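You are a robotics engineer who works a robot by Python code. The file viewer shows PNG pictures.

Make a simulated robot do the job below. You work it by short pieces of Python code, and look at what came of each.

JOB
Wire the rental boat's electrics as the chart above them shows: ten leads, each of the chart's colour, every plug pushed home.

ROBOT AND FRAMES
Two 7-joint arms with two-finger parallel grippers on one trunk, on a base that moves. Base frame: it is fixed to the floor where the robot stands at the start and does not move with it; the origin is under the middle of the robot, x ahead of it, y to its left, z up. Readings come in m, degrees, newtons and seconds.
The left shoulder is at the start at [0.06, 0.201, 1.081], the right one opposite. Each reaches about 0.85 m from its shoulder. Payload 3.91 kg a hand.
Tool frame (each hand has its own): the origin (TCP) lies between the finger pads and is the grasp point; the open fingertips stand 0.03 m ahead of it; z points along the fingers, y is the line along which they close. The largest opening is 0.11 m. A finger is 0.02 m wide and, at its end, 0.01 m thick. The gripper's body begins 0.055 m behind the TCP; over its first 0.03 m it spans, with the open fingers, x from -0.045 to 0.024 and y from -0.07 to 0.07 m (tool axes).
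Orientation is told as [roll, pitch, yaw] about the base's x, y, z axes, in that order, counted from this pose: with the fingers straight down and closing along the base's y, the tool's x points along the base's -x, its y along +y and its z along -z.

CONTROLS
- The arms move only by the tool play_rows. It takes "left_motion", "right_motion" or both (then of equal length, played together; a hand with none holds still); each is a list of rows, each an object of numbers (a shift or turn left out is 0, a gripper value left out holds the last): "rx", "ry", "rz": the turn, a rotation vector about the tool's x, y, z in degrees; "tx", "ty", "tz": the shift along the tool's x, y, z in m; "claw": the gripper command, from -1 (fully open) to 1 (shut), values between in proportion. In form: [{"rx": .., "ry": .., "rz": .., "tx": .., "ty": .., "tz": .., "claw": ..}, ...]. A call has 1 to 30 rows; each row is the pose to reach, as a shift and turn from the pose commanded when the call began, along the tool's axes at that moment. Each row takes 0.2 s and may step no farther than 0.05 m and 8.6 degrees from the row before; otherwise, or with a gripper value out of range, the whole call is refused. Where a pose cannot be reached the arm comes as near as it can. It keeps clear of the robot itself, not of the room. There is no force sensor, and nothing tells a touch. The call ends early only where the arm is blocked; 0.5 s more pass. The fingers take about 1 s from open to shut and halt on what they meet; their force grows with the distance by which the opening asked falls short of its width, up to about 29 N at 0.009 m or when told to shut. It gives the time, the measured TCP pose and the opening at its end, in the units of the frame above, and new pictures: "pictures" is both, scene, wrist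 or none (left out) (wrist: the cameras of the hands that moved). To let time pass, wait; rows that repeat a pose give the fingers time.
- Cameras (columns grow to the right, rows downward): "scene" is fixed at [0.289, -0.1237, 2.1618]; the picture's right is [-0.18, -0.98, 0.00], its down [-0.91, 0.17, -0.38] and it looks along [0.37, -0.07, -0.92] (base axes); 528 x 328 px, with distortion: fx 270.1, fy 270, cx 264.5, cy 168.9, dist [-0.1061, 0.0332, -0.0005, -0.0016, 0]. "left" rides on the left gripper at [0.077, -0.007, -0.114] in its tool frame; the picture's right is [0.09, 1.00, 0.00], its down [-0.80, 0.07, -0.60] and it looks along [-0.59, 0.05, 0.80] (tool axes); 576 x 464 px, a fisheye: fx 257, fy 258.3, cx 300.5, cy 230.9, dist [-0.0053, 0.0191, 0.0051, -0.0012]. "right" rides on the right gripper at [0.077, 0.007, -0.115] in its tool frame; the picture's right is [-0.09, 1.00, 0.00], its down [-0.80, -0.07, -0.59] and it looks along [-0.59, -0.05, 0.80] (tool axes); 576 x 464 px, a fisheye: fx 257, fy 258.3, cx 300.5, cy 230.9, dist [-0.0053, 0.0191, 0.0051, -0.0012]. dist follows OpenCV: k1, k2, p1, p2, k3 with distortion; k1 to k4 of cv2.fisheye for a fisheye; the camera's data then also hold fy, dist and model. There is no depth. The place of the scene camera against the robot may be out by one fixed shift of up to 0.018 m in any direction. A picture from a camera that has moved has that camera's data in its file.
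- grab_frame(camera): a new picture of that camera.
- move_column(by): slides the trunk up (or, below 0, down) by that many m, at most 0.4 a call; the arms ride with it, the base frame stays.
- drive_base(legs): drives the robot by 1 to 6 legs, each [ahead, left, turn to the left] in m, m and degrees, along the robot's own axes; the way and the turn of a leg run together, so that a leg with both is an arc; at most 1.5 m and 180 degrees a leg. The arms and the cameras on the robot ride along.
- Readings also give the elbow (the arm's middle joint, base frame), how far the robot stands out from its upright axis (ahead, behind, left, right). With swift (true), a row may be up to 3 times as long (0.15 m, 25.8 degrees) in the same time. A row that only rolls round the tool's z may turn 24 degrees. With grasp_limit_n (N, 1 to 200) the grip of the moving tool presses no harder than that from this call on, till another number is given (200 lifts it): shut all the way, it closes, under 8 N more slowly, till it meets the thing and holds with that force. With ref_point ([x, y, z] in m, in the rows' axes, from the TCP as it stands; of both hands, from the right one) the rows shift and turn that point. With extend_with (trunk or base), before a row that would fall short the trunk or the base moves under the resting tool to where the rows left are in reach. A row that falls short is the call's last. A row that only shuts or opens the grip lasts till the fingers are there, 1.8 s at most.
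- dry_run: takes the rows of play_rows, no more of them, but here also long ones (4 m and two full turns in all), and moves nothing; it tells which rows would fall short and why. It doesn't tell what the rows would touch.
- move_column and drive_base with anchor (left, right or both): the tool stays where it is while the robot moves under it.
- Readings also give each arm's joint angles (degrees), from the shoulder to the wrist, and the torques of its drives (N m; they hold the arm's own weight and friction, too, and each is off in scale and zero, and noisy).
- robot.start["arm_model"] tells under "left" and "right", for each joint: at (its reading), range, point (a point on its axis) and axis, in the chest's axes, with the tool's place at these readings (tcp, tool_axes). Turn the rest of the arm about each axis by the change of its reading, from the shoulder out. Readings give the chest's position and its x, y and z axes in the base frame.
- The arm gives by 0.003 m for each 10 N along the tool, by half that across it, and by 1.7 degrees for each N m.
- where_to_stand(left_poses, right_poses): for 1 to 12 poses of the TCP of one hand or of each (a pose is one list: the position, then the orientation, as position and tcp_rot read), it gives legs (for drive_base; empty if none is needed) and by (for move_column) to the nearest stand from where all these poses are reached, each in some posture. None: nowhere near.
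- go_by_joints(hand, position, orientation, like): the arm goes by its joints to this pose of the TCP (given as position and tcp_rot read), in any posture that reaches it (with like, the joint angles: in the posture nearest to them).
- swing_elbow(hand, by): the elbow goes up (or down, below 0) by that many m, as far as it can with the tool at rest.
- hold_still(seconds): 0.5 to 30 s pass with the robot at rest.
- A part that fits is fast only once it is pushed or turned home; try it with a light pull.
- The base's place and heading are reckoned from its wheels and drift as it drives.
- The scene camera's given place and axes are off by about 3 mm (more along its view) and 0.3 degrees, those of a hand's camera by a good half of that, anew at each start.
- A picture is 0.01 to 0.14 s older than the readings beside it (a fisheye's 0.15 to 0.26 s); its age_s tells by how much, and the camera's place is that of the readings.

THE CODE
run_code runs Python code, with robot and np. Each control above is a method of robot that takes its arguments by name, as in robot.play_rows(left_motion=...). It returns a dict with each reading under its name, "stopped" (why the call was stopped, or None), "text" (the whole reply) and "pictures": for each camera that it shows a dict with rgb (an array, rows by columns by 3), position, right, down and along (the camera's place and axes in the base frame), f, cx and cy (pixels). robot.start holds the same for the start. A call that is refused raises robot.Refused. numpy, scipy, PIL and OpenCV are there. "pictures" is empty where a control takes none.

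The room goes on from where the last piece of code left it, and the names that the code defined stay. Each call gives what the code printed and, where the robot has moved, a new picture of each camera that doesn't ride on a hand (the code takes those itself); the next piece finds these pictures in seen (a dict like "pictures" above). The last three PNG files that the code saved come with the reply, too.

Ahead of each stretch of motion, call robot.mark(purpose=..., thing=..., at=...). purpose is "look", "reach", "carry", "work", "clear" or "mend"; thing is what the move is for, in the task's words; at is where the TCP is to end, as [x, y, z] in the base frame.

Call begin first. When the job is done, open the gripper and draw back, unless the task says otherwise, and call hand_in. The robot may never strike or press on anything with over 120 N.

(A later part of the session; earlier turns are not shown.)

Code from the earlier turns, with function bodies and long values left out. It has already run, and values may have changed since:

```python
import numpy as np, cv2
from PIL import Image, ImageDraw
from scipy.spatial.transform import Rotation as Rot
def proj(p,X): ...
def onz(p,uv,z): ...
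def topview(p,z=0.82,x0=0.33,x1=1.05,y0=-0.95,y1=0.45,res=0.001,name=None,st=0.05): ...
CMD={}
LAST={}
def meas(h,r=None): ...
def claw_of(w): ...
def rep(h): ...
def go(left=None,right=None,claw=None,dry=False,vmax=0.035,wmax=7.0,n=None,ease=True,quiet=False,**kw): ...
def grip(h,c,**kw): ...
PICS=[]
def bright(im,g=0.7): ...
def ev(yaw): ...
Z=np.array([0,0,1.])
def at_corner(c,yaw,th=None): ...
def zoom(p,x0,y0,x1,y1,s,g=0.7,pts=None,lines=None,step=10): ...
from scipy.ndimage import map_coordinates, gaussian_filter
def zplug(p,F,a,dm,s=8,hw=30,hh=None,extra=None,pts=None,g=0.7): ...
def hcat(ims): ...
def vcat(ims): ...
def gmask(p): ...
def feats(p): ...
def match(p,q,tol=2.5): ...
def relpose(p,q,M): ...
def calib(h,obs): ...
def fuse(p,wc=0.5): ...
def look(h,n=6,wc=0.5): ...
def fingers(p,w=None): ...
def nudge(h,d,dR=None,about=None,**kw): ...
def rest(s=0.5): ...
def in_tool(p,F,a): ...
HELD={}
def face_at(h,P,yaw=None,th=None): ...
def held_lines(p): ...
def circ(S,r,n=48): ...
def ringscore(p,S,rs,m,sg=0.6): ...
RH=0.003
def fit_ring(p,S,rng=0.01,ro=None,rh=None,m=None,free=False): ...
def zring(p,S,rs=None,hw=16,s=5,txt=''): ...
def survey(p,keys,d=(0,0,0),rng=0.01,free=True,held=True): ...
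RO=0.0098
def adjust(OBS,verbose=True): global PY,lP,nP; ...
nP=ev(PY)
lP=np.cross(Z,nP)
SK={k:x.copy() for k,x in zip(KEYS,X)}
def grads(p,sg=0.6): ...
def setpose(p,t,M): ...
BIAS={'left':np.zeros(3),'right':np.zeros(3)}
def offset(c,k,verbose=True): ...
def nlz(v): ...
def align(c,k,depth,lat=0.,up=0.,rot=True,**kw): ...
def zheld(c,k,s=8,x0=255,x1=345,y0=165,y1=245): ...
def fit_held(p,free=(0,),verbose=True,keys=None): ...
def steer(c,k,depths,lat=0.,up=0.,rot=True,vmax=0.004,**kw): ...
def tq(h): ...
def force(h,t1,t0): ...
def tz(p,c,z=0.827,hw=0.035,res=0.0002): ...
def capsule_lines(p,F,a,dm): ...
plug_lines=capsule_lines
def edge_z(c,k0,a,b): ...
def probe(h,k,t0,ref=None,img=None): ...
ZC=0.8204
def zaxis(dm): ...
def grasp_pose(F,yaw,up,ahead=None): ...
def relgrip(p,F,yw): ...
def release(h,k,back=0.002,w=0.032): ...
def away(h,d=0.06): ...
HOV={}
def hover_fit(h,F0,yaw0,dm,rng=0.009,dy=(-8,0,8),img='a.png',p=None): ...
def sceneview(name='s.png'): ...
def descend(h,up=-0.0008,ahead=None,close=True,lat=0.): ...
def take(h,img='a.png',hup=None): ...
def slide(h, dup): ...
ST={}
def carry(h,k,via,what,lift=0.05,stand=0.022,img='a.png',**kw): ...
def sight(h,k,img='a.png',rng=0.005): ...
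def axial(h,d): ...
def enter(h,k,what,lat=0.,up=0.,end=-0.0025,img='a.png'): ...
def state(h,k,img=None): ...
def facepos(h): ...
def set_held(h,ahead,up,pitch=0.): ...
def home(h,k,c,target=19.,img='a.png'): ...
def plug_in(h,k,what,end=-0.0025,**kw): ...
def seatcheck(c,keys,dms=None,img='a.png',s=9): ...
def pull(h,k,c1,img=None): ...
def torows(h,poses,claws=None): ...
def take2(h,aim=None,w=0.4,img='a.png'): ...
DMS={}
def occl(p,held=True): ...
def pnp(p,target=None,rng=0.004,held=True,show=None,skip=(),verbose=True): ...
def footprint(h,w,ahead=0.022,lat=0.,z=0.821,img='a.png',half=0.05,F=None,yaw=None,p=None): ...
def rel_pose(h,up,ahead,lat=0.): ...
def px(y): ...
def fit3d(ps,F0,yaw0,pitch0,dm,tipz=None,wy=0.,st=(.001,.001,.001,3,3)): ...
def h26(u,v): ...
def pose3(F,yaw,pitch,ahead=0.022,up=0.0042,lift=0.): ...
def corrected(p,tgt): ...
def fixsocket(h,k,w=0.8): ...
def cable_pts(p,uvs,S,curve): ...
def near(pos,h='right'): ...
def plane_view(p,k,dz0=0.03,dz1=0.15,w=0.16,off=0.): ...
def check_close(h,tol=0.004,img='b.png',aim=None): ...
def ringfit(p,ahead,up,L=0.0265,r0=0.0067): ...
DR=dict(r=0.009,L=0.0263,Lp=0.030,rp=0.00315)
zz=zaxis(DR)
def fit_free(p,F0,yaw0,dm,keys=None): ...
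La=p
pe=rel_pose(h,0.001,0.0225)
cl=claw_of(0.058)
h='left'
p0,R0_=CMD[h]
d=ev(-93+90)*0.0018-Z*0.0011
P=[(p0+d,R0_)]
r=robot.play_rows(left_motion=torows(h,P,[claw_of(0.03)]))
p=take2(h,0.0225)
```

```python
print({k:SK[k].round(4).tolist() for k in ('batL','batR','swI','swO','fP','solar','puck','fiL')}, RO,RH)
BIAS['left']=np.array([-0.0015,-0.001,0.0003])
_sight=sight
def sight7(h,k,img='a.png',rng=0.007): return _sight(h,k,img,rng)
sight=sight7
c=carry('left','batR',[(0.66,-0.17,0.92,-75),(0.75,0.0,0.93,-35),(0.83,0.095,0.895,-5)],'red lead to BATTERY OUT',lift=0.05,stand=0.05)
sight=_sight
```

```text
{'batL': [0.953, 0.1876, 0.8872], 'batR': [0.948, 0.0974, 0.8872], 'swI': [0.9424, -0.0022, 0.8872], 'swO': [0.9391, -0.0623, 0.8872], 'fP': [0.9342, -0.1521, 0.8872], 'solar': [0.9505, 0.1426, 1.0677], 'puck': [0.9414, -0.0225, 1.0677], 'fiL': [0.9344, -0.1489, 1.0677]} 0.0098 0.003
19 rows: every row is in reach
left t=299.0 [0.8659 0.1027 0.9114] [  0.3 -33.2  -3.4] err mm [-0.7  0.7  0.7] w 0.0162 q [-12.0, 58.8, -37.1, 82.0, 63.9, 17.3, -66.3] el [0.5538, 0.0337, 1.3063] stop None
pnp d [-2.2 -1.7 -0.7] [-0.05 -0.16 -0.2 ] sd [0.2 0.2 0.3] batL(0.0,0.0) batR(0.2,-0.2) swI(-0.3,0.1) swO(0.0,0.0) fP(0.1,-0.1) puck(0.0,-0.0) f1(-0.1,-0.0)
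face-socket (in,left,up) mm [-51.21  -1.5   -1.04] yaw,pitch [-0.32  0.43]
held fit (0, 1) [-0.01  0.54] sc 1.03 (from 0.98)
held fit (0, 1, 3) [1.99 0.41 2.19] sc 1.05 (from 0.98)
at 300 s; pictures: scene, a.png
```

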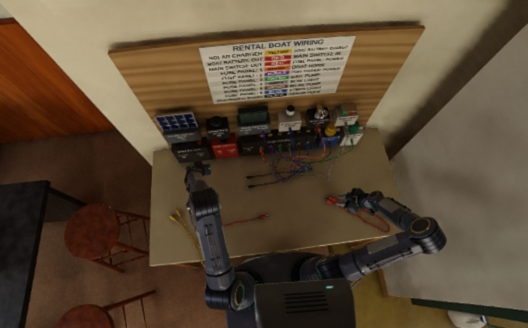

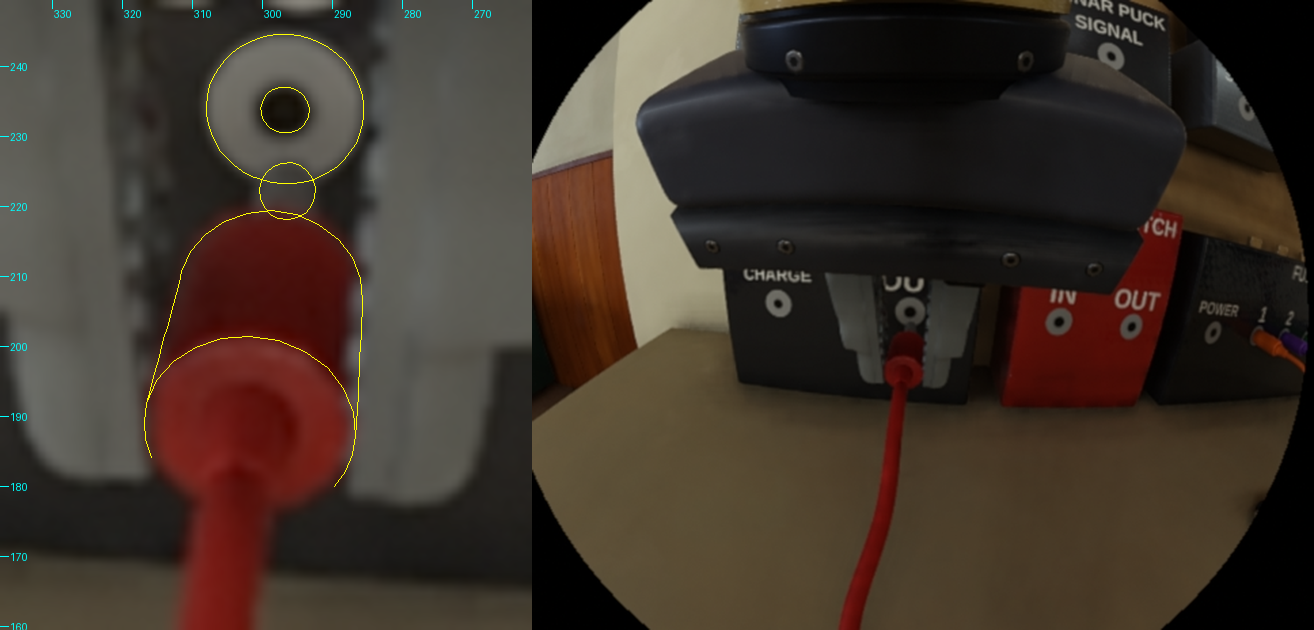

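```python
c=ST['left']['c']; p=look('left',12); c2=dict(c,f32=p['f32'])
def zs(c,x0,y0,x1,y1,s,lines=None,lo=None,hi=None):
    a=c['f32'][y0:y1,x0:x1]; lo=a.min() if lo is None else lo; hi=a.max() if hi is None else hi
    q=dict(c,f32=np.clip((c['f32']-lo)/(hi-lo),0,1)*255); return zoom(q,x0,y0,x1,y1,s,g=0.6,lines=lines,step=5)
hcat([zs(c2,282,205,314,250,16),zs(c2,282,205,314,250,16,lines=held_lines(c)+[proj(c,circ(SK['batR'],r)) for r in (RO,RH)])]).save('a.png')
g=p['f32'].mean(2)
print(g[234,290:304].round(0)); print(g[227:241,297].round(0)); print(g[221,290:304].round(0))
u=proj(c,SK['batL']).round().astype(int); print(u, g[u[1],u[0]-7:u[0]+8].round(0))
print(proj(c,SK['batR']),proj(c,SK['batR']+0.003*lP)-proj(c,SK['batR']))
```

```text
[75. 72. 59. 35. 14.  8.  8.  9.  8.  6. 13. 37. 64. 76.]
[57. 62. 52. 32. 10.  6.  8.  9.  8.  9. 28. 56. 75. 81.]
[12. 13. 18. 28. 33. 34. 35. 35. 37. 39. 40. 31. 16. 12.]
[394 240] [110. 109. 110. 103.  71.  34.  13.  10.  10.  18.  56. 101. 112. 112. 114.]
[296.7052 233.6922] [3.4457 0.2231]
at 300 s; pictures: a.png
```

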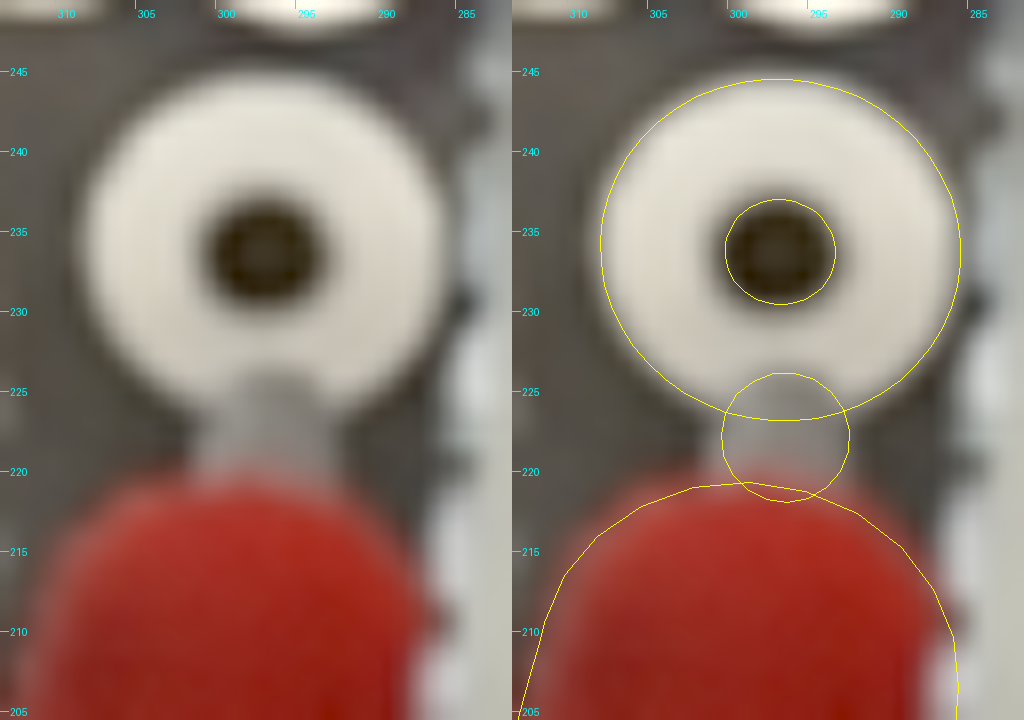

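```python
HELD['left']['F'][1]=0.00035
c=enter('left','batR','red lead to BATTERY OUT',end=-0.024)
p=look('left',8); zs(dict(c,f32=p['f32']),275,170,325,245,10,lines=held_lines(c)+[proj(c,circ(SK['batR'],r)) for r in (RO,RH)]).save('a.png')
```

```text
left t=300.7 [0.8937 0.1025 0.9112] [ -0.2 -32.4  -2.7] err mm [-0.3  1.1 -0.8] w 0.0162 q [-13.2, 63.7, -42.5, 74.1, 60.5, 23.5, -57.2] el [0.5639, 0.0139, 1.2877] stop None
face-socket [-24.72   0.62  -0.21] ang [ 0.03 -0.17] force [-2.   1.7  3.4] n 6 slip [ 0.01 -0.35]
at 301 s; pictures: scene, a.png
```

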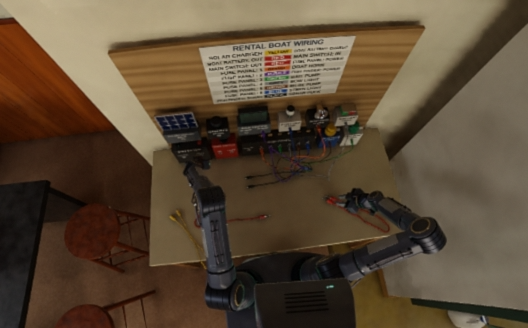

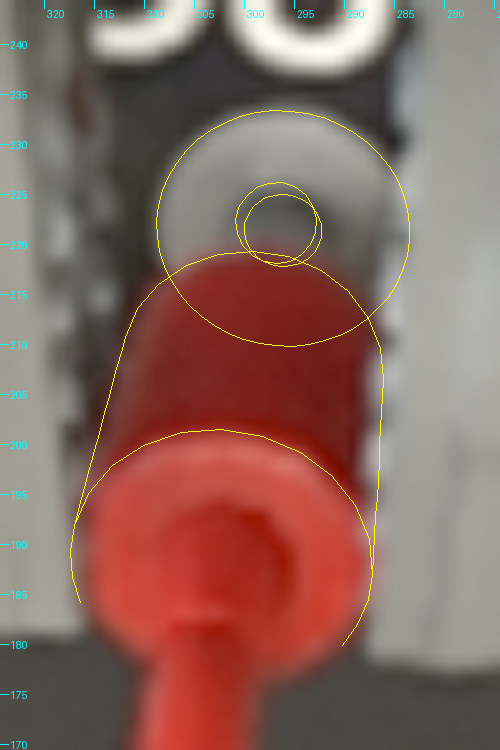

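```python
h='left'
steer(c,'batR',list(np.linspace(-0.0247,-0.002,8)[1:]),lat=0.0002,up=0,rot=False); rest(); c=state(h,'batR','a.png')
```

```text
left t=303.0 [0.9115 0.1012 0.9118] [  0.  -31.8  -2.9] err mm [-5.2  1.4 -0.4] w 0.0162 q [-13.2, 67.5, -45.6, 67.5, 58.0, 27.8, -50.9] el [0.5761, 0.0073, 1.2676] stop None
face-socket [-5.92  0.45 -0.65] ang [-0.   -0.91] force [9.4 1.3 1.9] n 6 slip [ 0.07 -1.13]
at 303 s; pictures: scene, a.png
```

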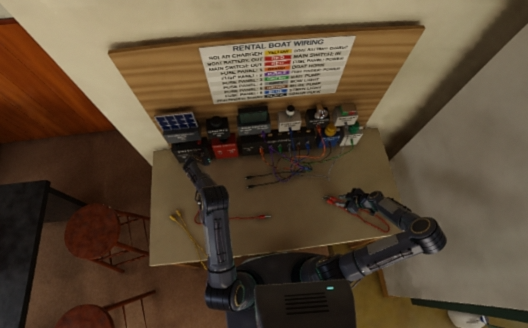

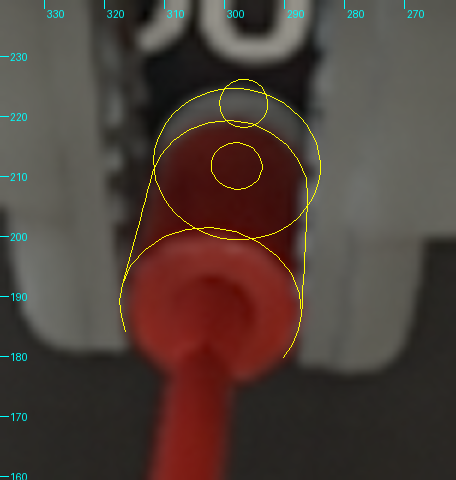

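```python
c1=home(h,'batR',c,target=19.)
p=look(h,8); fit_held(p,(0,)); fit_held(p,(0,1,3))
zs(dict(c1,f32=p['f32']),275,165,325,240,10,lines=held_lines(c1)+[proj(c1,circ(SK['batR'],r)) for r in (RO,)]).save('a.png')
```

```text
face-socket [-0.37  0.48 -0.14] ang [-0.05 -1.98] force [19.6  2.9  3.8] n 4 slip [ 0.04 -1.78]
seat gap by the picture 0.66 mm
held fit (0,) [-1.99] sc 1.02 (from 0.93)
held fit (0, 1, 3) [ 4.46 -0.03  7.03] sc 1.19 (from 0.93)
at 305 s; pictures: scene, a.png
```

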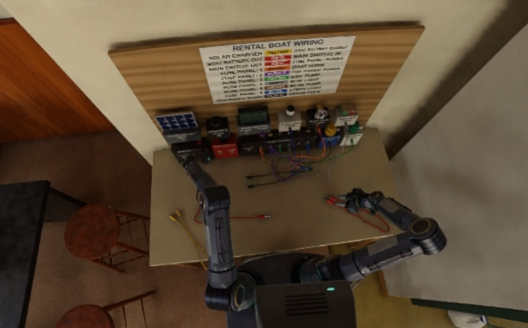

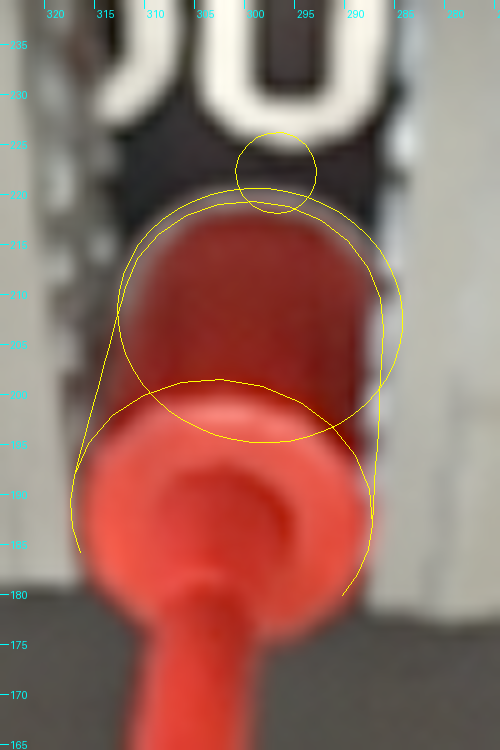

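```python
def rimgap(p,cols=range(297,302),r0=208,r1=230):
    a=p['f32'][r0:r1][:,list(cols)].mean(1); red=(a[:,0]-a[:,1]); g=a[:,1]
    print('rows',r0,'.. R-G',red.round(0)); print('G',g.round(0))
pA=p; rimgap(pA)
nudge(h,0.003*nP,ease=False,n=2,quiet=True); rest(); c2=state(h,'batR'); pB=look(h,8); rimgap(pB)
hcat([zs(dict(c1,f32=pA['f32']),275,165,325,240,10),zs(dict(c2,f32=pB['f32']),275,165,325,240,10)]).save('a.png')
```

```text
rows 208 .. R-G [33. 32. 32. 32. 32. 32. 33. 32. 31. 28. 21. 13.  6.  2.  1.  1.  1.  1.  1.  2.  2.  2.]
G [ 5.  6.  6.  6.  6.  6.  7.  7.  6.  6. 12. 26. 26. 13.  6.  6.  7. 18. 50. 87. 97. 85.]
face-socket [4.06 0.49 0.89] ang [-0.18 -1.62] force [20.1  2.5 -3.3] n 4 slip [ 0.23 -7.33]
rows 208 .. R-G [30. 29. 29. 28. 25. 21. 15.  8.  3.  1.  1.  0.  1.  1.  2.  2.  2.  2.  2.  1.  1.  1.]
G [ 4.  4.  4.  4.  4.  3. 10. 24. 28. 13.  5.  6.  7. 25. 55. 74. 76. 63. 42. 29. 23. 21.]
at 306 s; pictures: scene, a.png
```

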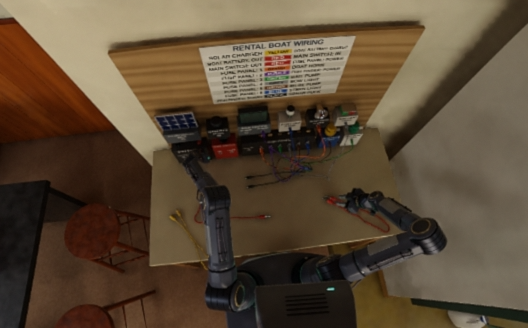

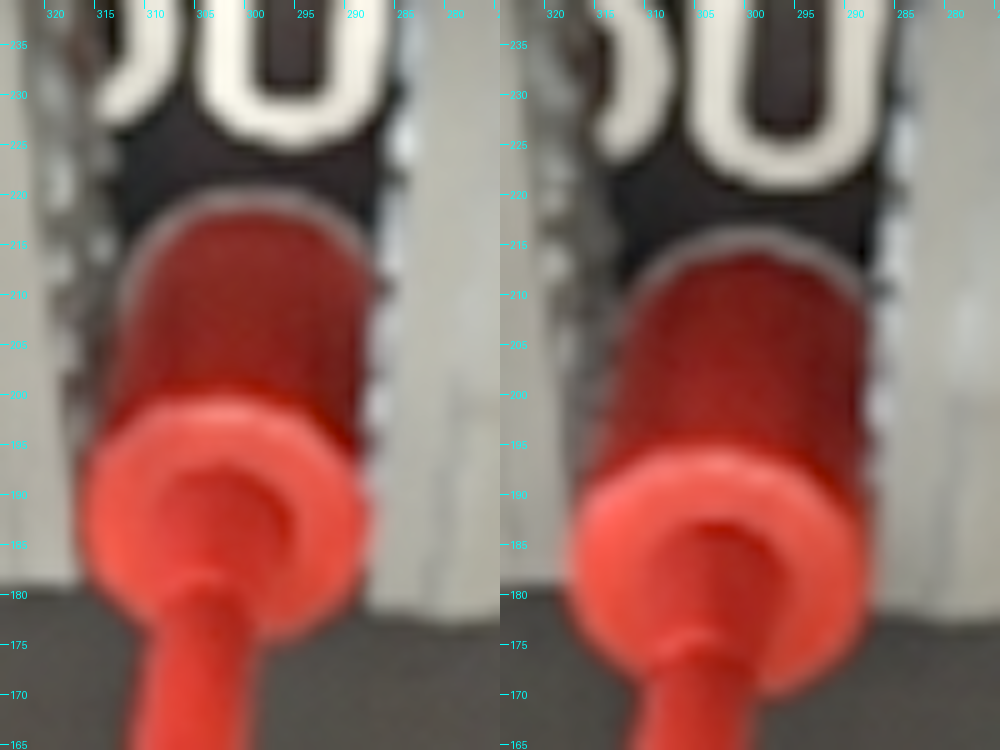

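```python
e=CMD[h][0]-meas(h)[0]; print('deflection',(e@nP*1e3).round(1),(e*1e3).round(1))
nudge(h,-(e@nP+0.0022)*nP,ease=False,n=3,quiet=True); rest(); c3=state(h,'batR'); pC=look(h,8); rimgap(pC); print((CMD[h][0]-meas(h)[0])*1e3)
hcat([zs(dict(c2,f32=pB['f32']),275,165,325,240,10),zs(dict(c3,f32=pC['f32']),275,165,325,240,10)]).save('a.png')
sceneview()
```

```text
deflection 8.6 [ 8.6 -1.  -1.4]
face-socket [4.55 0.39 1.11] ang [-0.01 -0.06] force [-2.2  0.4  0.1] n 5 slip [ 0.36 -7.41]
rows 208 .. R-G [29. 29. 28. 27. 23. 18. 11.  5.  2.  1.  1.  1.  1.  1.  2.  2.  2.  2.  2.  2.  1.  1.]
G [ 4.  4.  4.  4.  4.  6. 17. 26. 24. 11.  5.  5.  8. 29. 60. 75. 74. 58. 38. 25. 21. 21.]
[-2.7282 -0.4505 -2.0046]
at 308 s; pictures: scene, a.png, s.png
```

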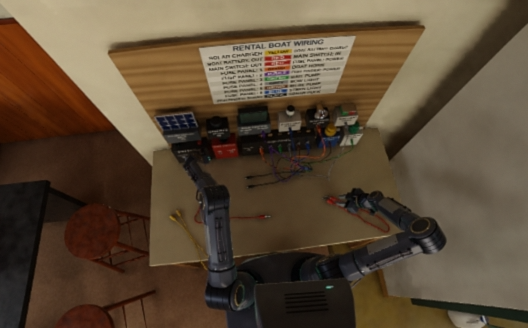

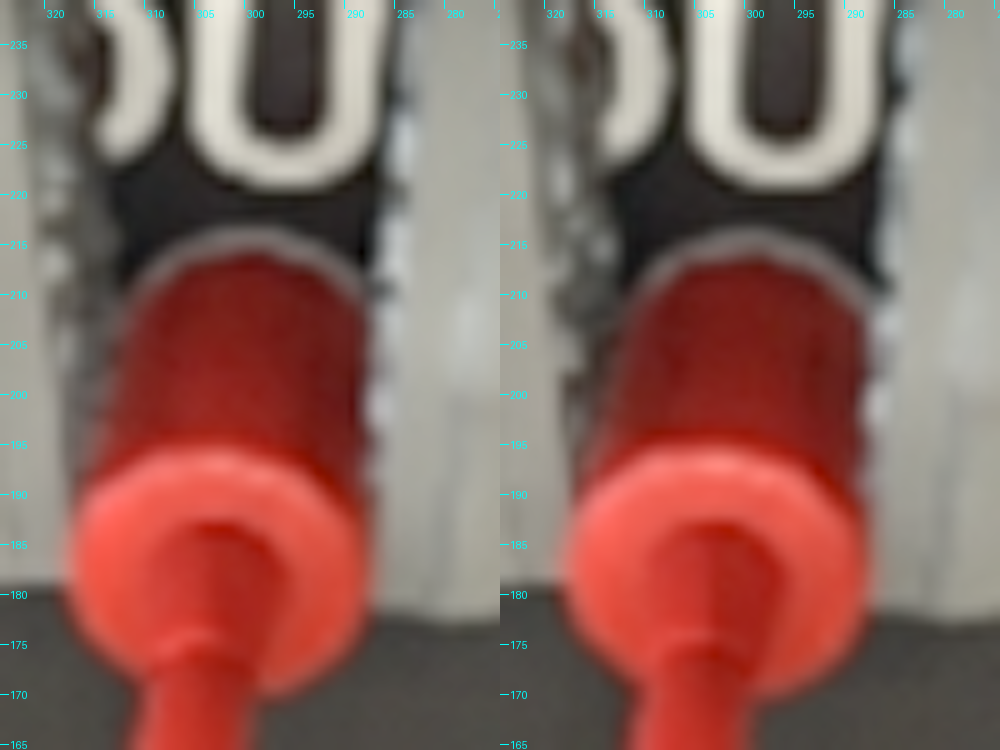

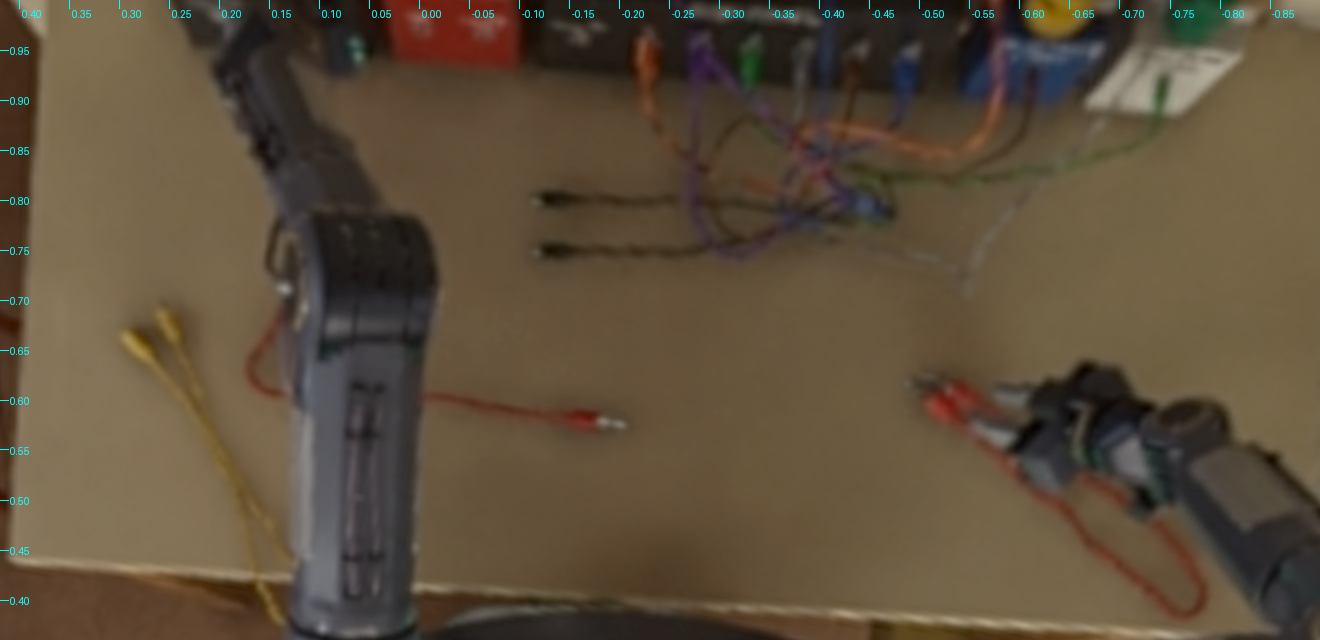

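```python
sc=[p for p in PICS if p['hand']=='scene']; print(len(sc),[p['id'] for p in sc])
ims=[bright(topview(p,z=0.823,x0=0.30,x1=0.78,y0=-0.1,y1=0.40,res=0.001),0.75) for p in (sc[0],sc[-4],sc[-3],sc[-2],sc[-1])]
vcat([hcat(ims[:3]),hcat(ims[3:])]).save('a.png')
```

```text
19 [27, 30, 35, 43, 47, 52, 59, 61, 68, 75, 83, 86, 92, 96, 103, 108, 112, 116, 140]
at 308 s; pictures: a.png
```

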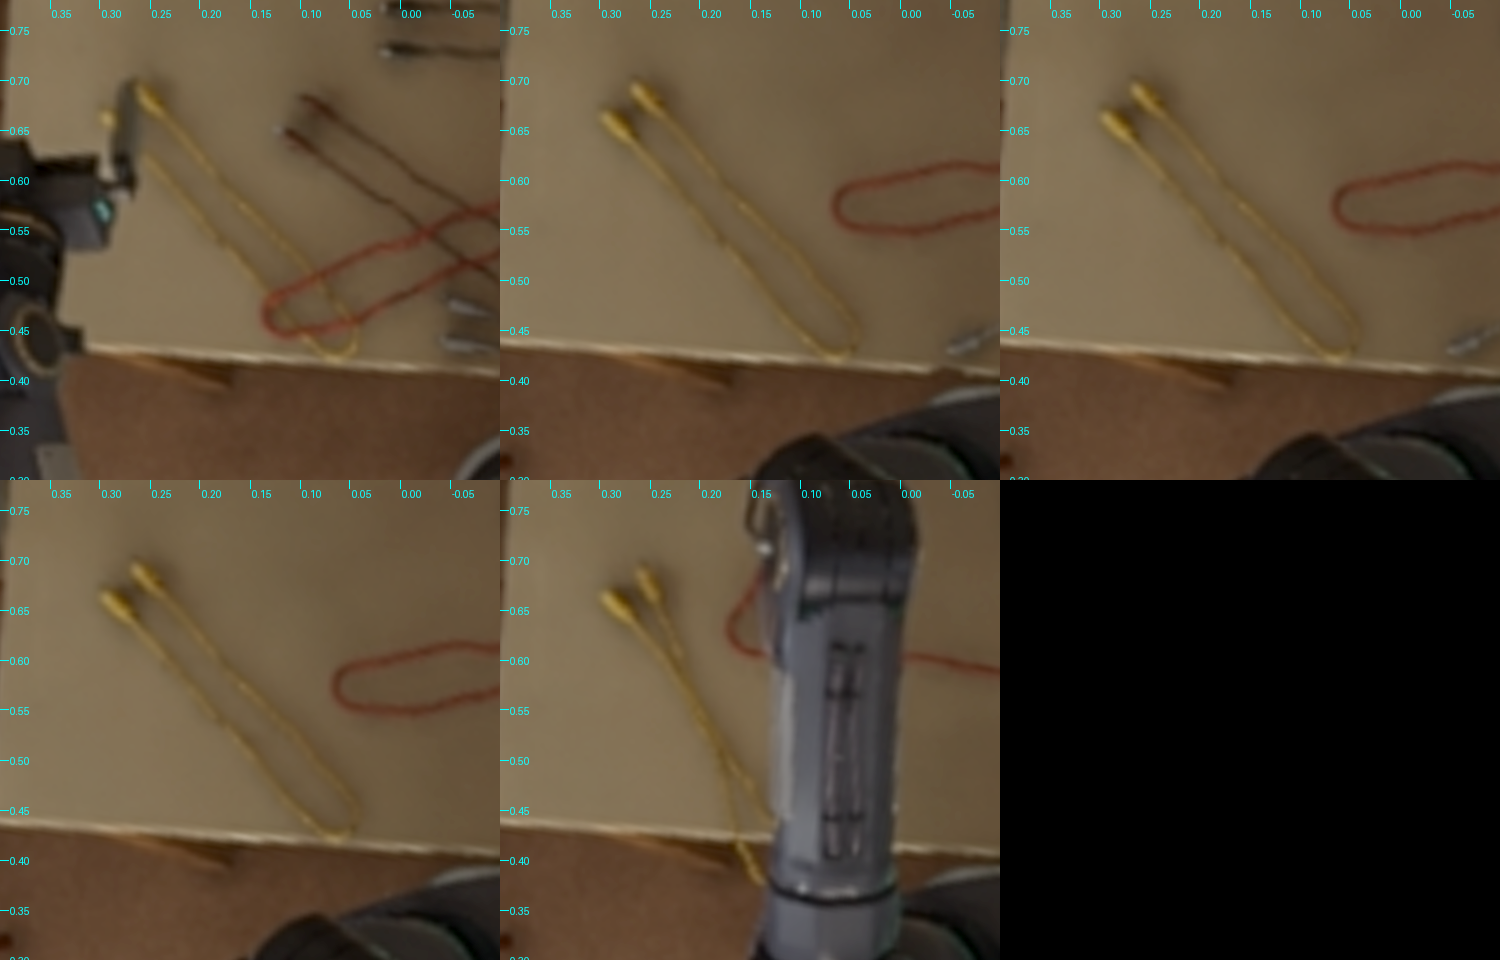

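```python
h='left'
robot.mark(purpose='clear',thing='red lead at BATTERY OUT',at=away(h)[0].tolist())
release(h,'batR',back=0.002,w=0.036); DMS['batR']=DR
F0=np.array([0.587,-0.169,zz]); yw=-96
end=at_corner(np.array([F0[0],F0[1],ZC+0.045])-0.04*ev(yw),yw)
wps=[away(h,0.06),at_corner((0.72,0.02,0.96),-45),end]
go(left=wps,dry=True)
robot.mark(purpose='reach',thing='red lead, plug for MAIN SWITCH IN',at=end[0].tolist())
go(left=wps); rest()
def redpic(p):
    a=p['f32']; ch=(a[...,0]-a[...,1])/(a[...,0]+a[...,1]+10)
    q={k:v for k,v in p.items() if not k.startswith('g0') and not k.startswith('g1')}
    q['f32']=np.clip(np.dstack([ch*260,a[...,0]*0.9,a[...,0]*0]),0,255).astype(np.float32); return q
p=look(h); hover_fit(h,F0,yw,DR,p=redpic(p)); HOV[h]['p']=p
V=HOV[h]; hcat([zplug(p,V['F'],ev(V['yaw']),DR,s=7,hw=40,hh=45),Image.fromarray(p['rgb'][::-1,::-1]).resize((782,630),Image.LANCZOS)]).save('a.png')
```

```text
open 0.0363
17 rows: every row is in reach
left t=312.4 [ 0.5912 -0.1205  0.8951] [ -0.1 -32.7 -95.9] err mm [-0.8  0.8 -0.9] w 0.0363 q [-11.1, 47.1, -9.8, 117.5, 49.1, 26.7, -137.5] el [0.516, 0.0628, 1.3545] stop None
plug [ 0.5867 -0.1761  0.827 ] -97.7 sc 1.80 ahead,left,up,dyaw [48.6  1.6 44.5 -1.9]
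at 313 s; pictures: scene, a.png
```

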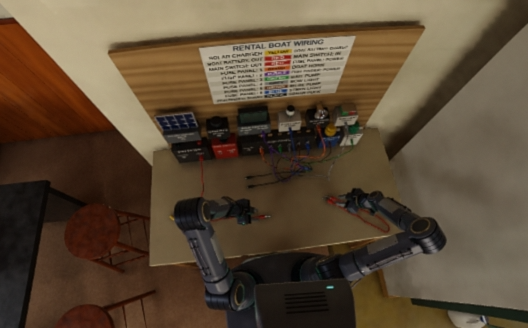

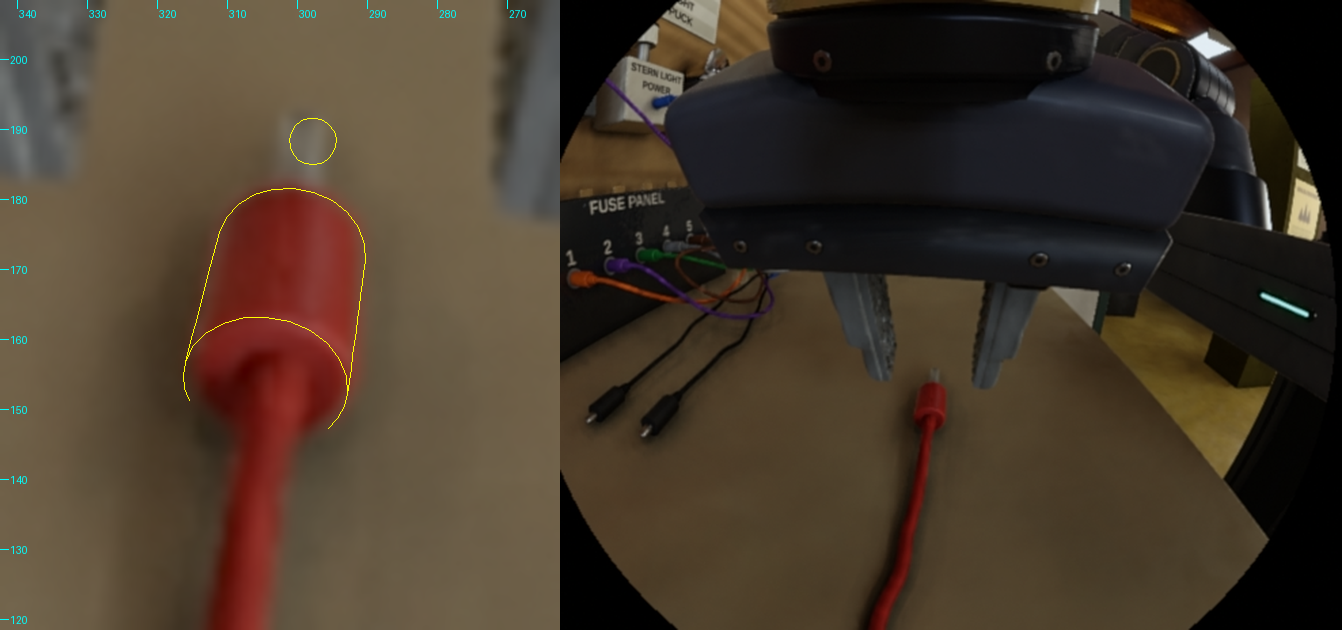

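```python
h='left'; p=HOV[h]['p']
a1=onz(p,np.array([299.4,189.]),zz); a2=onz(p,np.array([303.7,154.5]),zz); d=a1-a2; yw=np.degrees(np.arctan2(d[1],d[0])); print(a1,a2,yw,np.linalg.norm(d))
F=HOV[h]['F']; l=ev(yw+90); F=F+l*((a2-F)@l); HOV[h].update(F=F,yaw=yw); print(F)
descend(h,up=-0.0005,ahead=0.0225,close=True); rest()
p=take2(h,0.0225); fit_held(redpic(p),(0,1)); 
zoom(p,250,150,350,250,8,lines=held_lines(p)).save('a.png')
```

```text
[ 0.5847 -0.204   0.827 ] [ 0.5896 -0.1511  0.827 ] -95.31401920482871 0.05310851054534054
[ 0.5873 -0.1761  0.827 ]
force [-1.1  3.2  1.7]
left t=314.8 [ 0.5912 -0.1456  0.8514] [  0.  -33.2 -95.6] err mm [0.5 1.7 0.5] w 0.0165 q [-7.0, 55.9, -3.3, 114.7, 55.8, 19.5, -144.4] el [0.5478, 0.0641, 1.3123] stop None
force [-0.6  1.6  3.4]
held: face from corner [23.3  0.   6.5] corner z 0.8206 sc 1.02
held [23.   0.   6.7]
held fit (0, 1) [0.42 0.61] sc 1.07 (from 1.02)
at 315 s; pictures: scene, a.png
```

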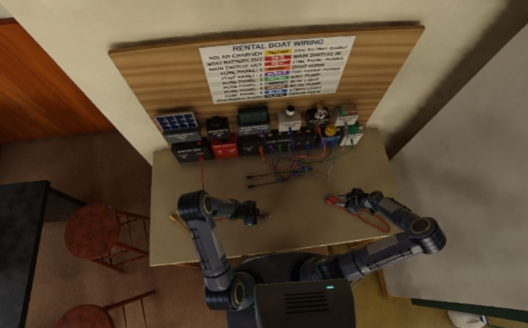

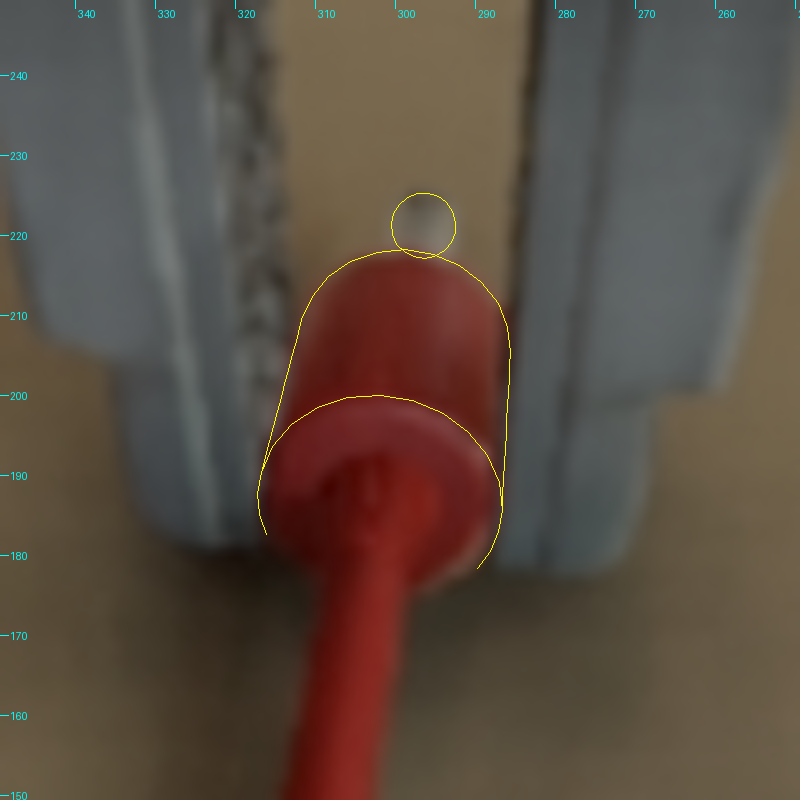

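```python
HELD['left']['F'][1]=0.0003
c=carry('left','swI',[(0.68,-0.17,0.91,-75),(0.79,-0.11,0.92,-42),(0.855,-0.02,0.895,-10)],'red lead to MAIN SWITCH IN',lift=0.05,stand=0.046)
if c is not None:
    p=look('left',10); c2=dict(c,f32=p['f32']); [c2.pop(k) for k in list(c2) if k.startswith('g0') or k.startswith('g1')]
    seatcheck(c2,['batR'],{'batR':DR},'b.png',s=12)
    hcat([zs(c2,282,205,314,250,14),zs(c2,282,205,314,250,14,lines=held_lines(c)+[proj(c,circ(SK['swI'],r)) for r in (RO,RH)])]).save('c.png')
```

```text
17 rows: every row is in reach
left t=319.2 [0.8673 0.0025 0.9119] [  0.4 -33.2  -3.6] err mm [0.1 0.5 0.1] w 0.0165 q [-27.3, 65.3, -44.2, 83.5, 68.5, 16.5, -56.3] el [0.545, -0.055, 1.3018] stop None
pnp d [-2.  -1.1 -0.7] [ 0.02 -0.1  -0.22] sd [0.2 0.2 0.2] batL(0.1,0.1) swI(-0.3,0.0) swO(0.0,0.1) fP(-0.1,0.1) solar(0.1,-0.2) fiL(-0.0,-0.1) f3(0.1,-0.1) f2(0.2,-0.1) f1(-0.2,-0.0)
face-socket (in,left,up) mm [-46.1   -0.82   0.  ] yaw,pitch [-0.47  0.4 ]
held fit (0, 1) [-0.76  0.3 ] sc 0.92 (from 0.87)
held fit (0, 1, 3) [-0.31  0.31  0.46] sc 0.92 (from 0.87)
batR face at -2.0 mm, sc 1.36
at 320 s; pictures: scene, a.png, b.png, c.png
```

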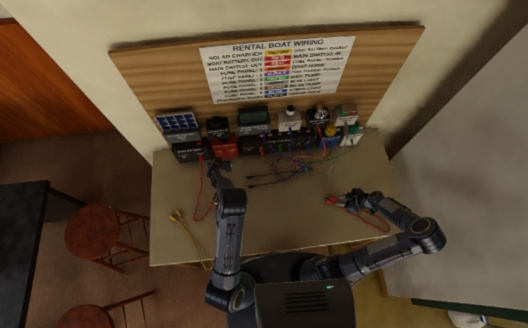

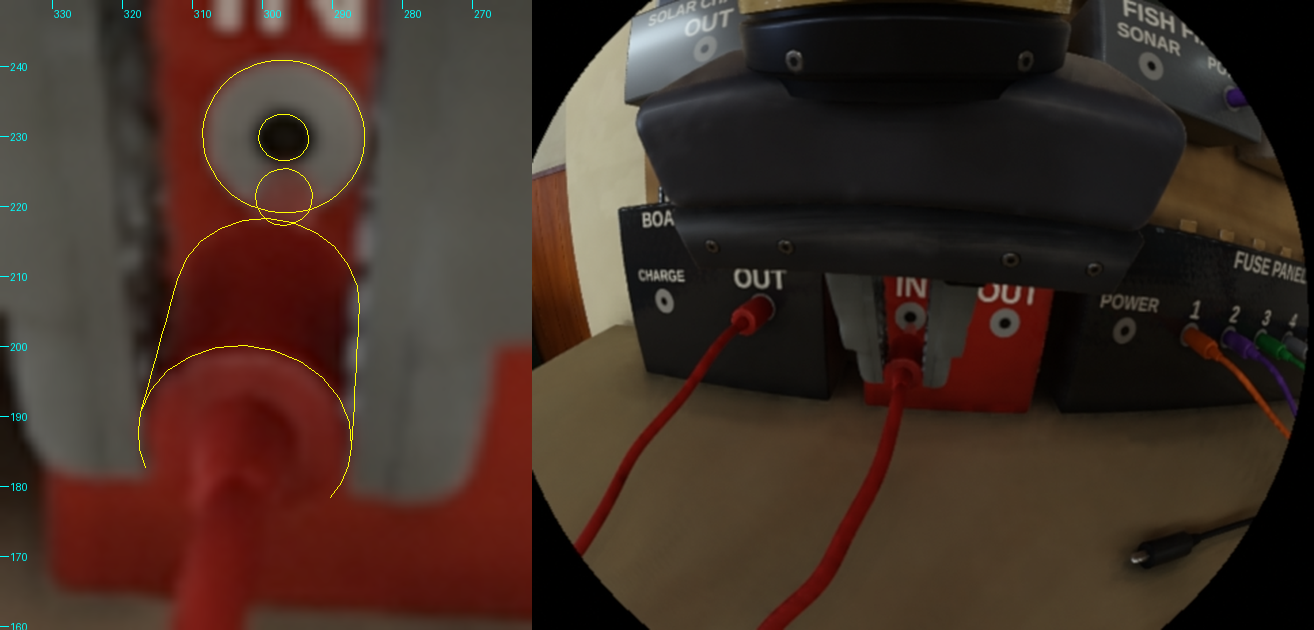

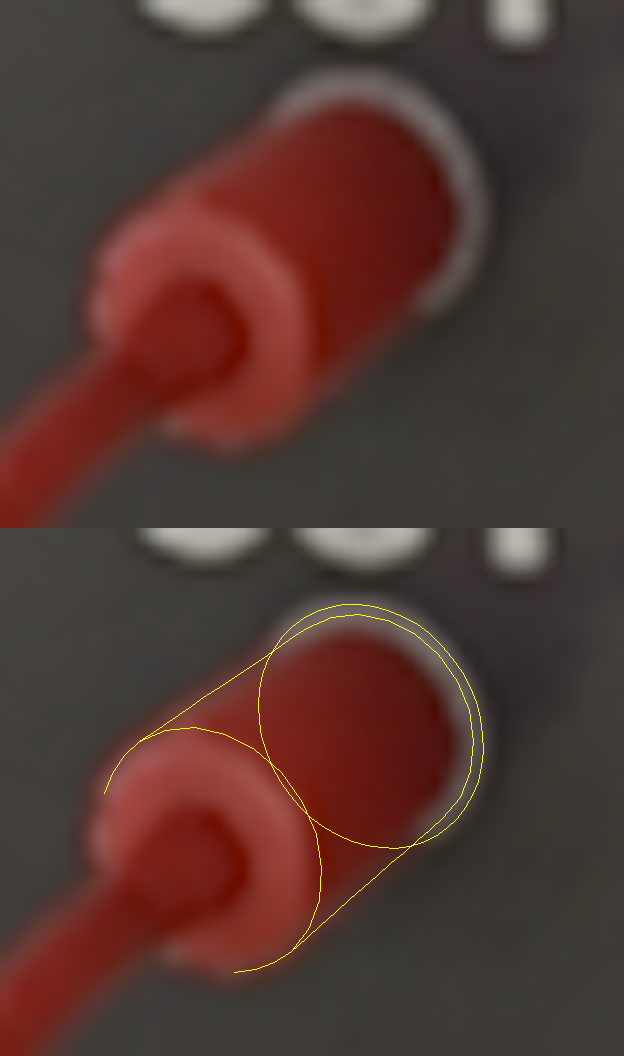

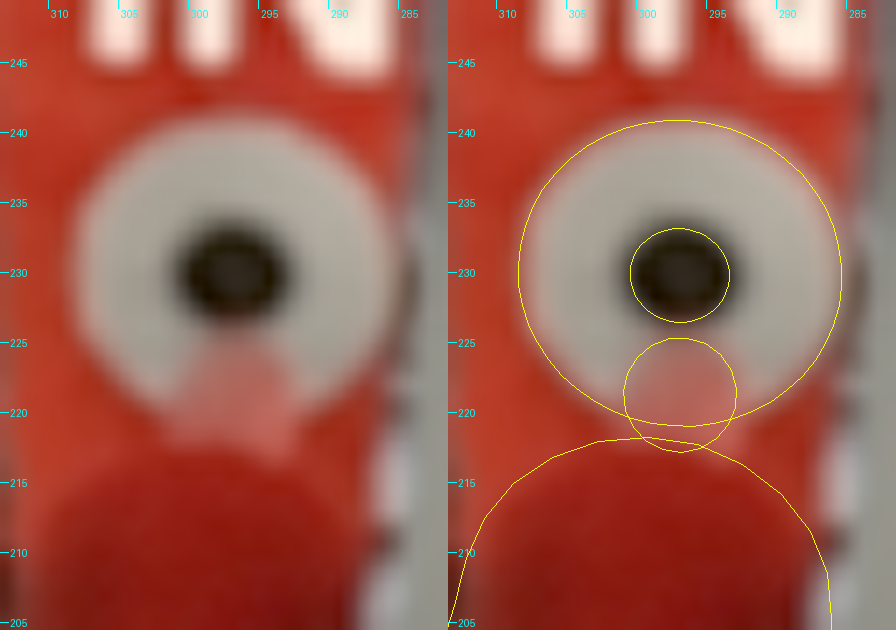

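```python
h='left'; k='swI'
c=enter(h,k,'red lead to MAIN SWITCH IN',end=-0.024)
LOG=[]
if c['force'][0]<6:
    steer(c,k,list(np.linspace(c['o'][0],-0.008,6)[1:]),lat=0.0,up=0,rot=False); rest(); c=state(h,k); LOG.append((c,look(h,8)))
    print('defl',((CMD[h][0]-meas(h)[0])@nP*1e3).round(1))
    hcat([zs(dict(c,f32=p['f32']),275,165,325,240,10,lines=held_lines(c)+[proj(c,circ(SK[k],RO))]) for c,p in LOG]).save('a.png')
```

```text
left t=320.8 [0.8893 0.0016 0.9124] [  0.1 -32.7  -2.9] err mm [-0.1  0.2  0.4] w 0.0165 q [-28.3, 70.3, -50.5, 77.1, 68.2, 23.0, -49.9] el [0.5497, -0.0708, 1.2798] stop None
face-socket [-24.93  -0.05   0.01] ang [ 0.04 -0.12] force [-1.2  0.1  0.7] n 8 slip [-0.1  -0.13]
left t=322.6 [0.9041 0.0012 0.9119] [ -0.2 -32.   -3. ] err mm [-2.3  0.7 -0.1] w 0.0165 q [-27.6, 73.0, -52.8, 72.2, 65.7, 26.6, -44.9] el [0.5582, -0.0766, 1.2627] stop None
face-socket [-11.52   0.07  -0.5 ] ang [-0.15 -0.98] force [9.1 1.  1.7] n 7 slip [-0.25 -1.01]
defl 2.3
at 323 s; pictures: scene, a.png
```

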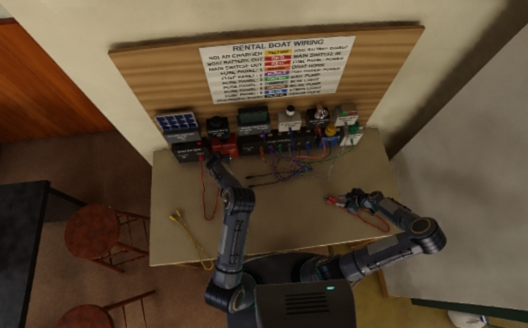

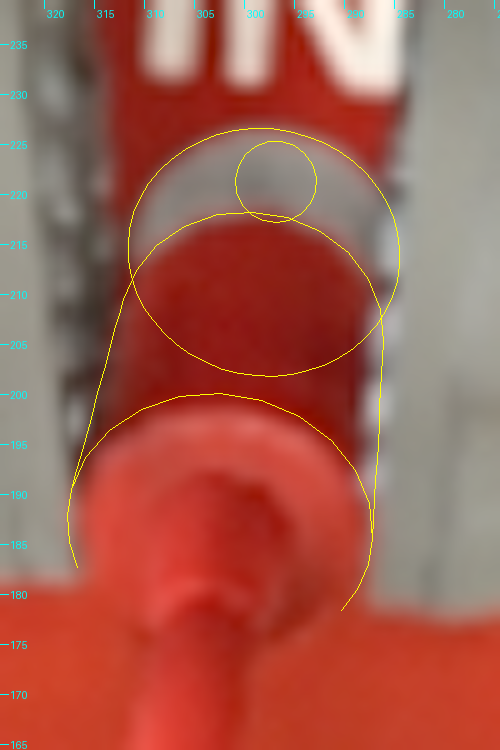

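```python
def crescent(p):
    a=p['f32'][205:232,297:302].mean(1); g=a[:,1]-0.25*a[:,0]; return g.round(0)
for d in (0.0085,0.003,0.0025):
    nudge(h,d*nP,ease=False,n=max(1,int(np.ceil(d/0.003))),quiet=True); rest(); c=state(h,k); p=look(h,8); LOG.append((c,p))
    print('defl',((CMD[h][0]-meas(h)[0])@nP*1e3).round(1),crescent(p))
    if c['force'][0]>16.5: break
hcat([zs(dict(c,f32=p['f32']),280,170,320,235,9,lo=0,hi=150,lines=[proj(c,circ(SK[k],RO))]) for c,p in LOG]).save('a.png')
```

```text
face-socket [-3.73 -0.05 -0.6 ] ang [-0.03 -0.97] force [10.1  0.4  1.2] n 6 slip [-0.15 -1.33]
defl 3.9 [-7. -7. -7. -7. -7. -7. -7. -7. -7. -7. -7. -6. -3.  7. 16. 19. 17. 10. -0. -6. -7. -6.  3. 16. 24. 27. 28.]
face-socket [-0.49 -0.11 -0.59] ang [-0.06 -1.09] force [9.8 0.8 2.6] n 5 slip [-0.13 -1.3 ]
defl 2.8 [-8. -9. -9. -9. -9. -9. -9. -8. -8. -8. -7. -7. -4.  6. 13. 11.  0. -5. -7. -6.  1. 11. 18. 21. 23. 24. 26.]
face-socket [-0.4  -0.09 -0.58] ang [-0.09 -1.42] force [15.1  1.4  1.9] n 5 slip [-0.14 -1.34]
defl 5.1 [-8. -9. -9. -9. -9. -9. -8. -8. -8. -8. -7. -7. -4.  5. 12.  9. -1. -6. -7. -5.  3. 13. 20. 23. 24. 25. 27.]
at 327 s; pictures: scene, a.png
```

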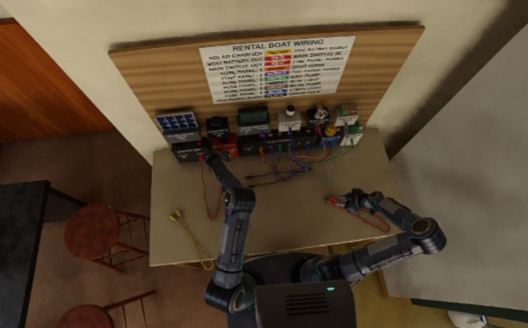

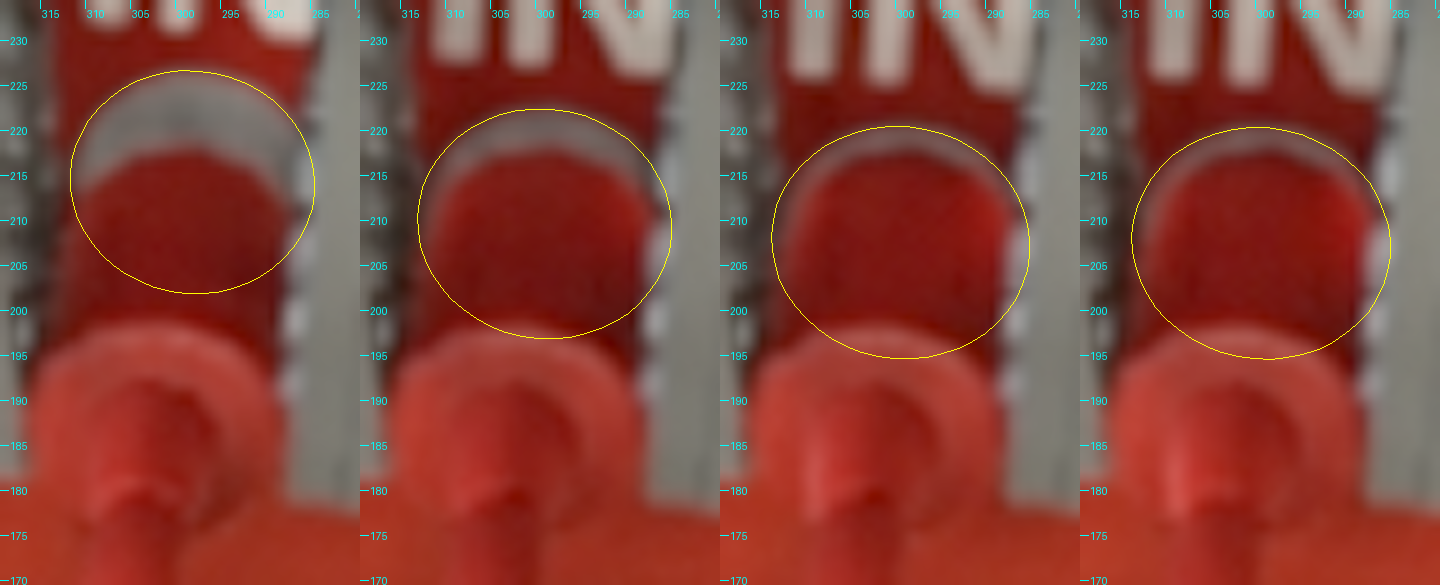

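```python
def radial_edges(c,p,S,r0,r1,angs,sign):
    a=p['f32']; lin=(a/255)**2.2; g=lin[...,1]/(lin.sum(2)+1e-4); g=gaussian_filter(a[...,1]-0.25*a[...,0],0.4); out=[]
    rs=np.linspace(r0,r1,81)
    for an in angs:
        dv=np.cos(np.radians(an))*Z+np.sin(np.radians(an))*lP
        U=proj(c,S+np.outer(rs,dv)); v=map_coordinates(g,[U[:,1],U[:,0]],order=3); dvv=np.gradient(v)*sign; i=np.argmax(dvv); out.append(rs[i])
    return np.array(out)
angs=np.arange(-60,81,10.)
for (cc,pp) in LOG:
    o=cc['o']; t,M=cc['tool']; Fh=t+M@HELD[h]['F']; Sx=SK[k]+((Fh-SK[k])@nP)*nP
    rp=radial_edges(cc,pp,Sx,0.006,0.0095,angs,+1); ro=radial_edges(cc,pp,SK[k],0.0088,0.0118,angs,-1)
    A=np.c_[np.ones(len(angs)),np.cos(np.radians(angs)),np.sin(np.radians(angs))]
    print('depth',(o[0]*1e3).round(1),'plug r,up,left',(np.linalg.lstsq(A,rp,rcond=None)[0]*1e3).round(2),'ring',(np.linalg.lstsq(A,ro,rcond=None)[0]*1e3).round(2))
    print('   ',(rp*1e3).round(1)); print('   ',(ro*1e3).round(1))
cs=ST[h]['c']; seatcheck(c2,['f1','f2','f3'],None,'a.png',s=9)
```

```text
depth -11.5 plug r,up,left [ 9.79 -1.57 -0.18] ring [ 9.23  0.59 -0.07]
    [9.5 8.4 8.5 8.7 8.4 8.5 8.4 8.2 8.3 8.4 8.4 8.3 8.4 9.5 9.5]
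    [ 9.5  9.5  9.8 10.   9.9  9.9  9.8  9.8  9.8  9.7  9.4  9.5  9.5  9.3  9.4]
depth -3.7 plug r,up,left [ 8.59 -0.25 -0.43] ring [10.07 -0.3  -0.51]
    [9.5 8.4 8.4 8.5 8.4 8.4 8.4 8.2 8.2 8.4 8.3 8.2 8.1 8.  7.9]
    [11.4  9.4  9.9  9.9  9.9  9.8 10.   9.8  9.7  9.6  9.6  9.5  9.5  9.3  9.5]
depth -0.5 plug r,up,left [ 8.62 -0.4  -0.57] ring [ 9.88  0.09 -0.58]
    [9.5 8.5 8.4 8.4 8.4 8.4 8.2 8.1 8.1 8.2 8.1 7.9 8.  7.9 7.8]
    [11.5  9.4 10.1 10.1 10.1 10.1 10.   9.9 10.   9.8  9.6  9.7  9.4  9.2  9.2]
depth -0.4 plug r,up,left [ 8.54 -0.31 -0.49] ring [ 9.8   0.19 -0.46]
    [9.5 8.3 8.4 8.3 8.3 8.4 8.4 8.1 8.2 8.2 8.1 7.9 8.  7.9 7.9]
    [11.5  9.1 10.1 10.  10.1 10.2 10.  10.  10.   9.9  9.7  9.7  9.4  9.3  9.3]
f1 face at -0.2 mm, sc 1.31
f2 face at 0.4 mm, sc 0.95
f3 face at -0.0 mm, sc 0.92
at 327 s; pictures: a.png
```

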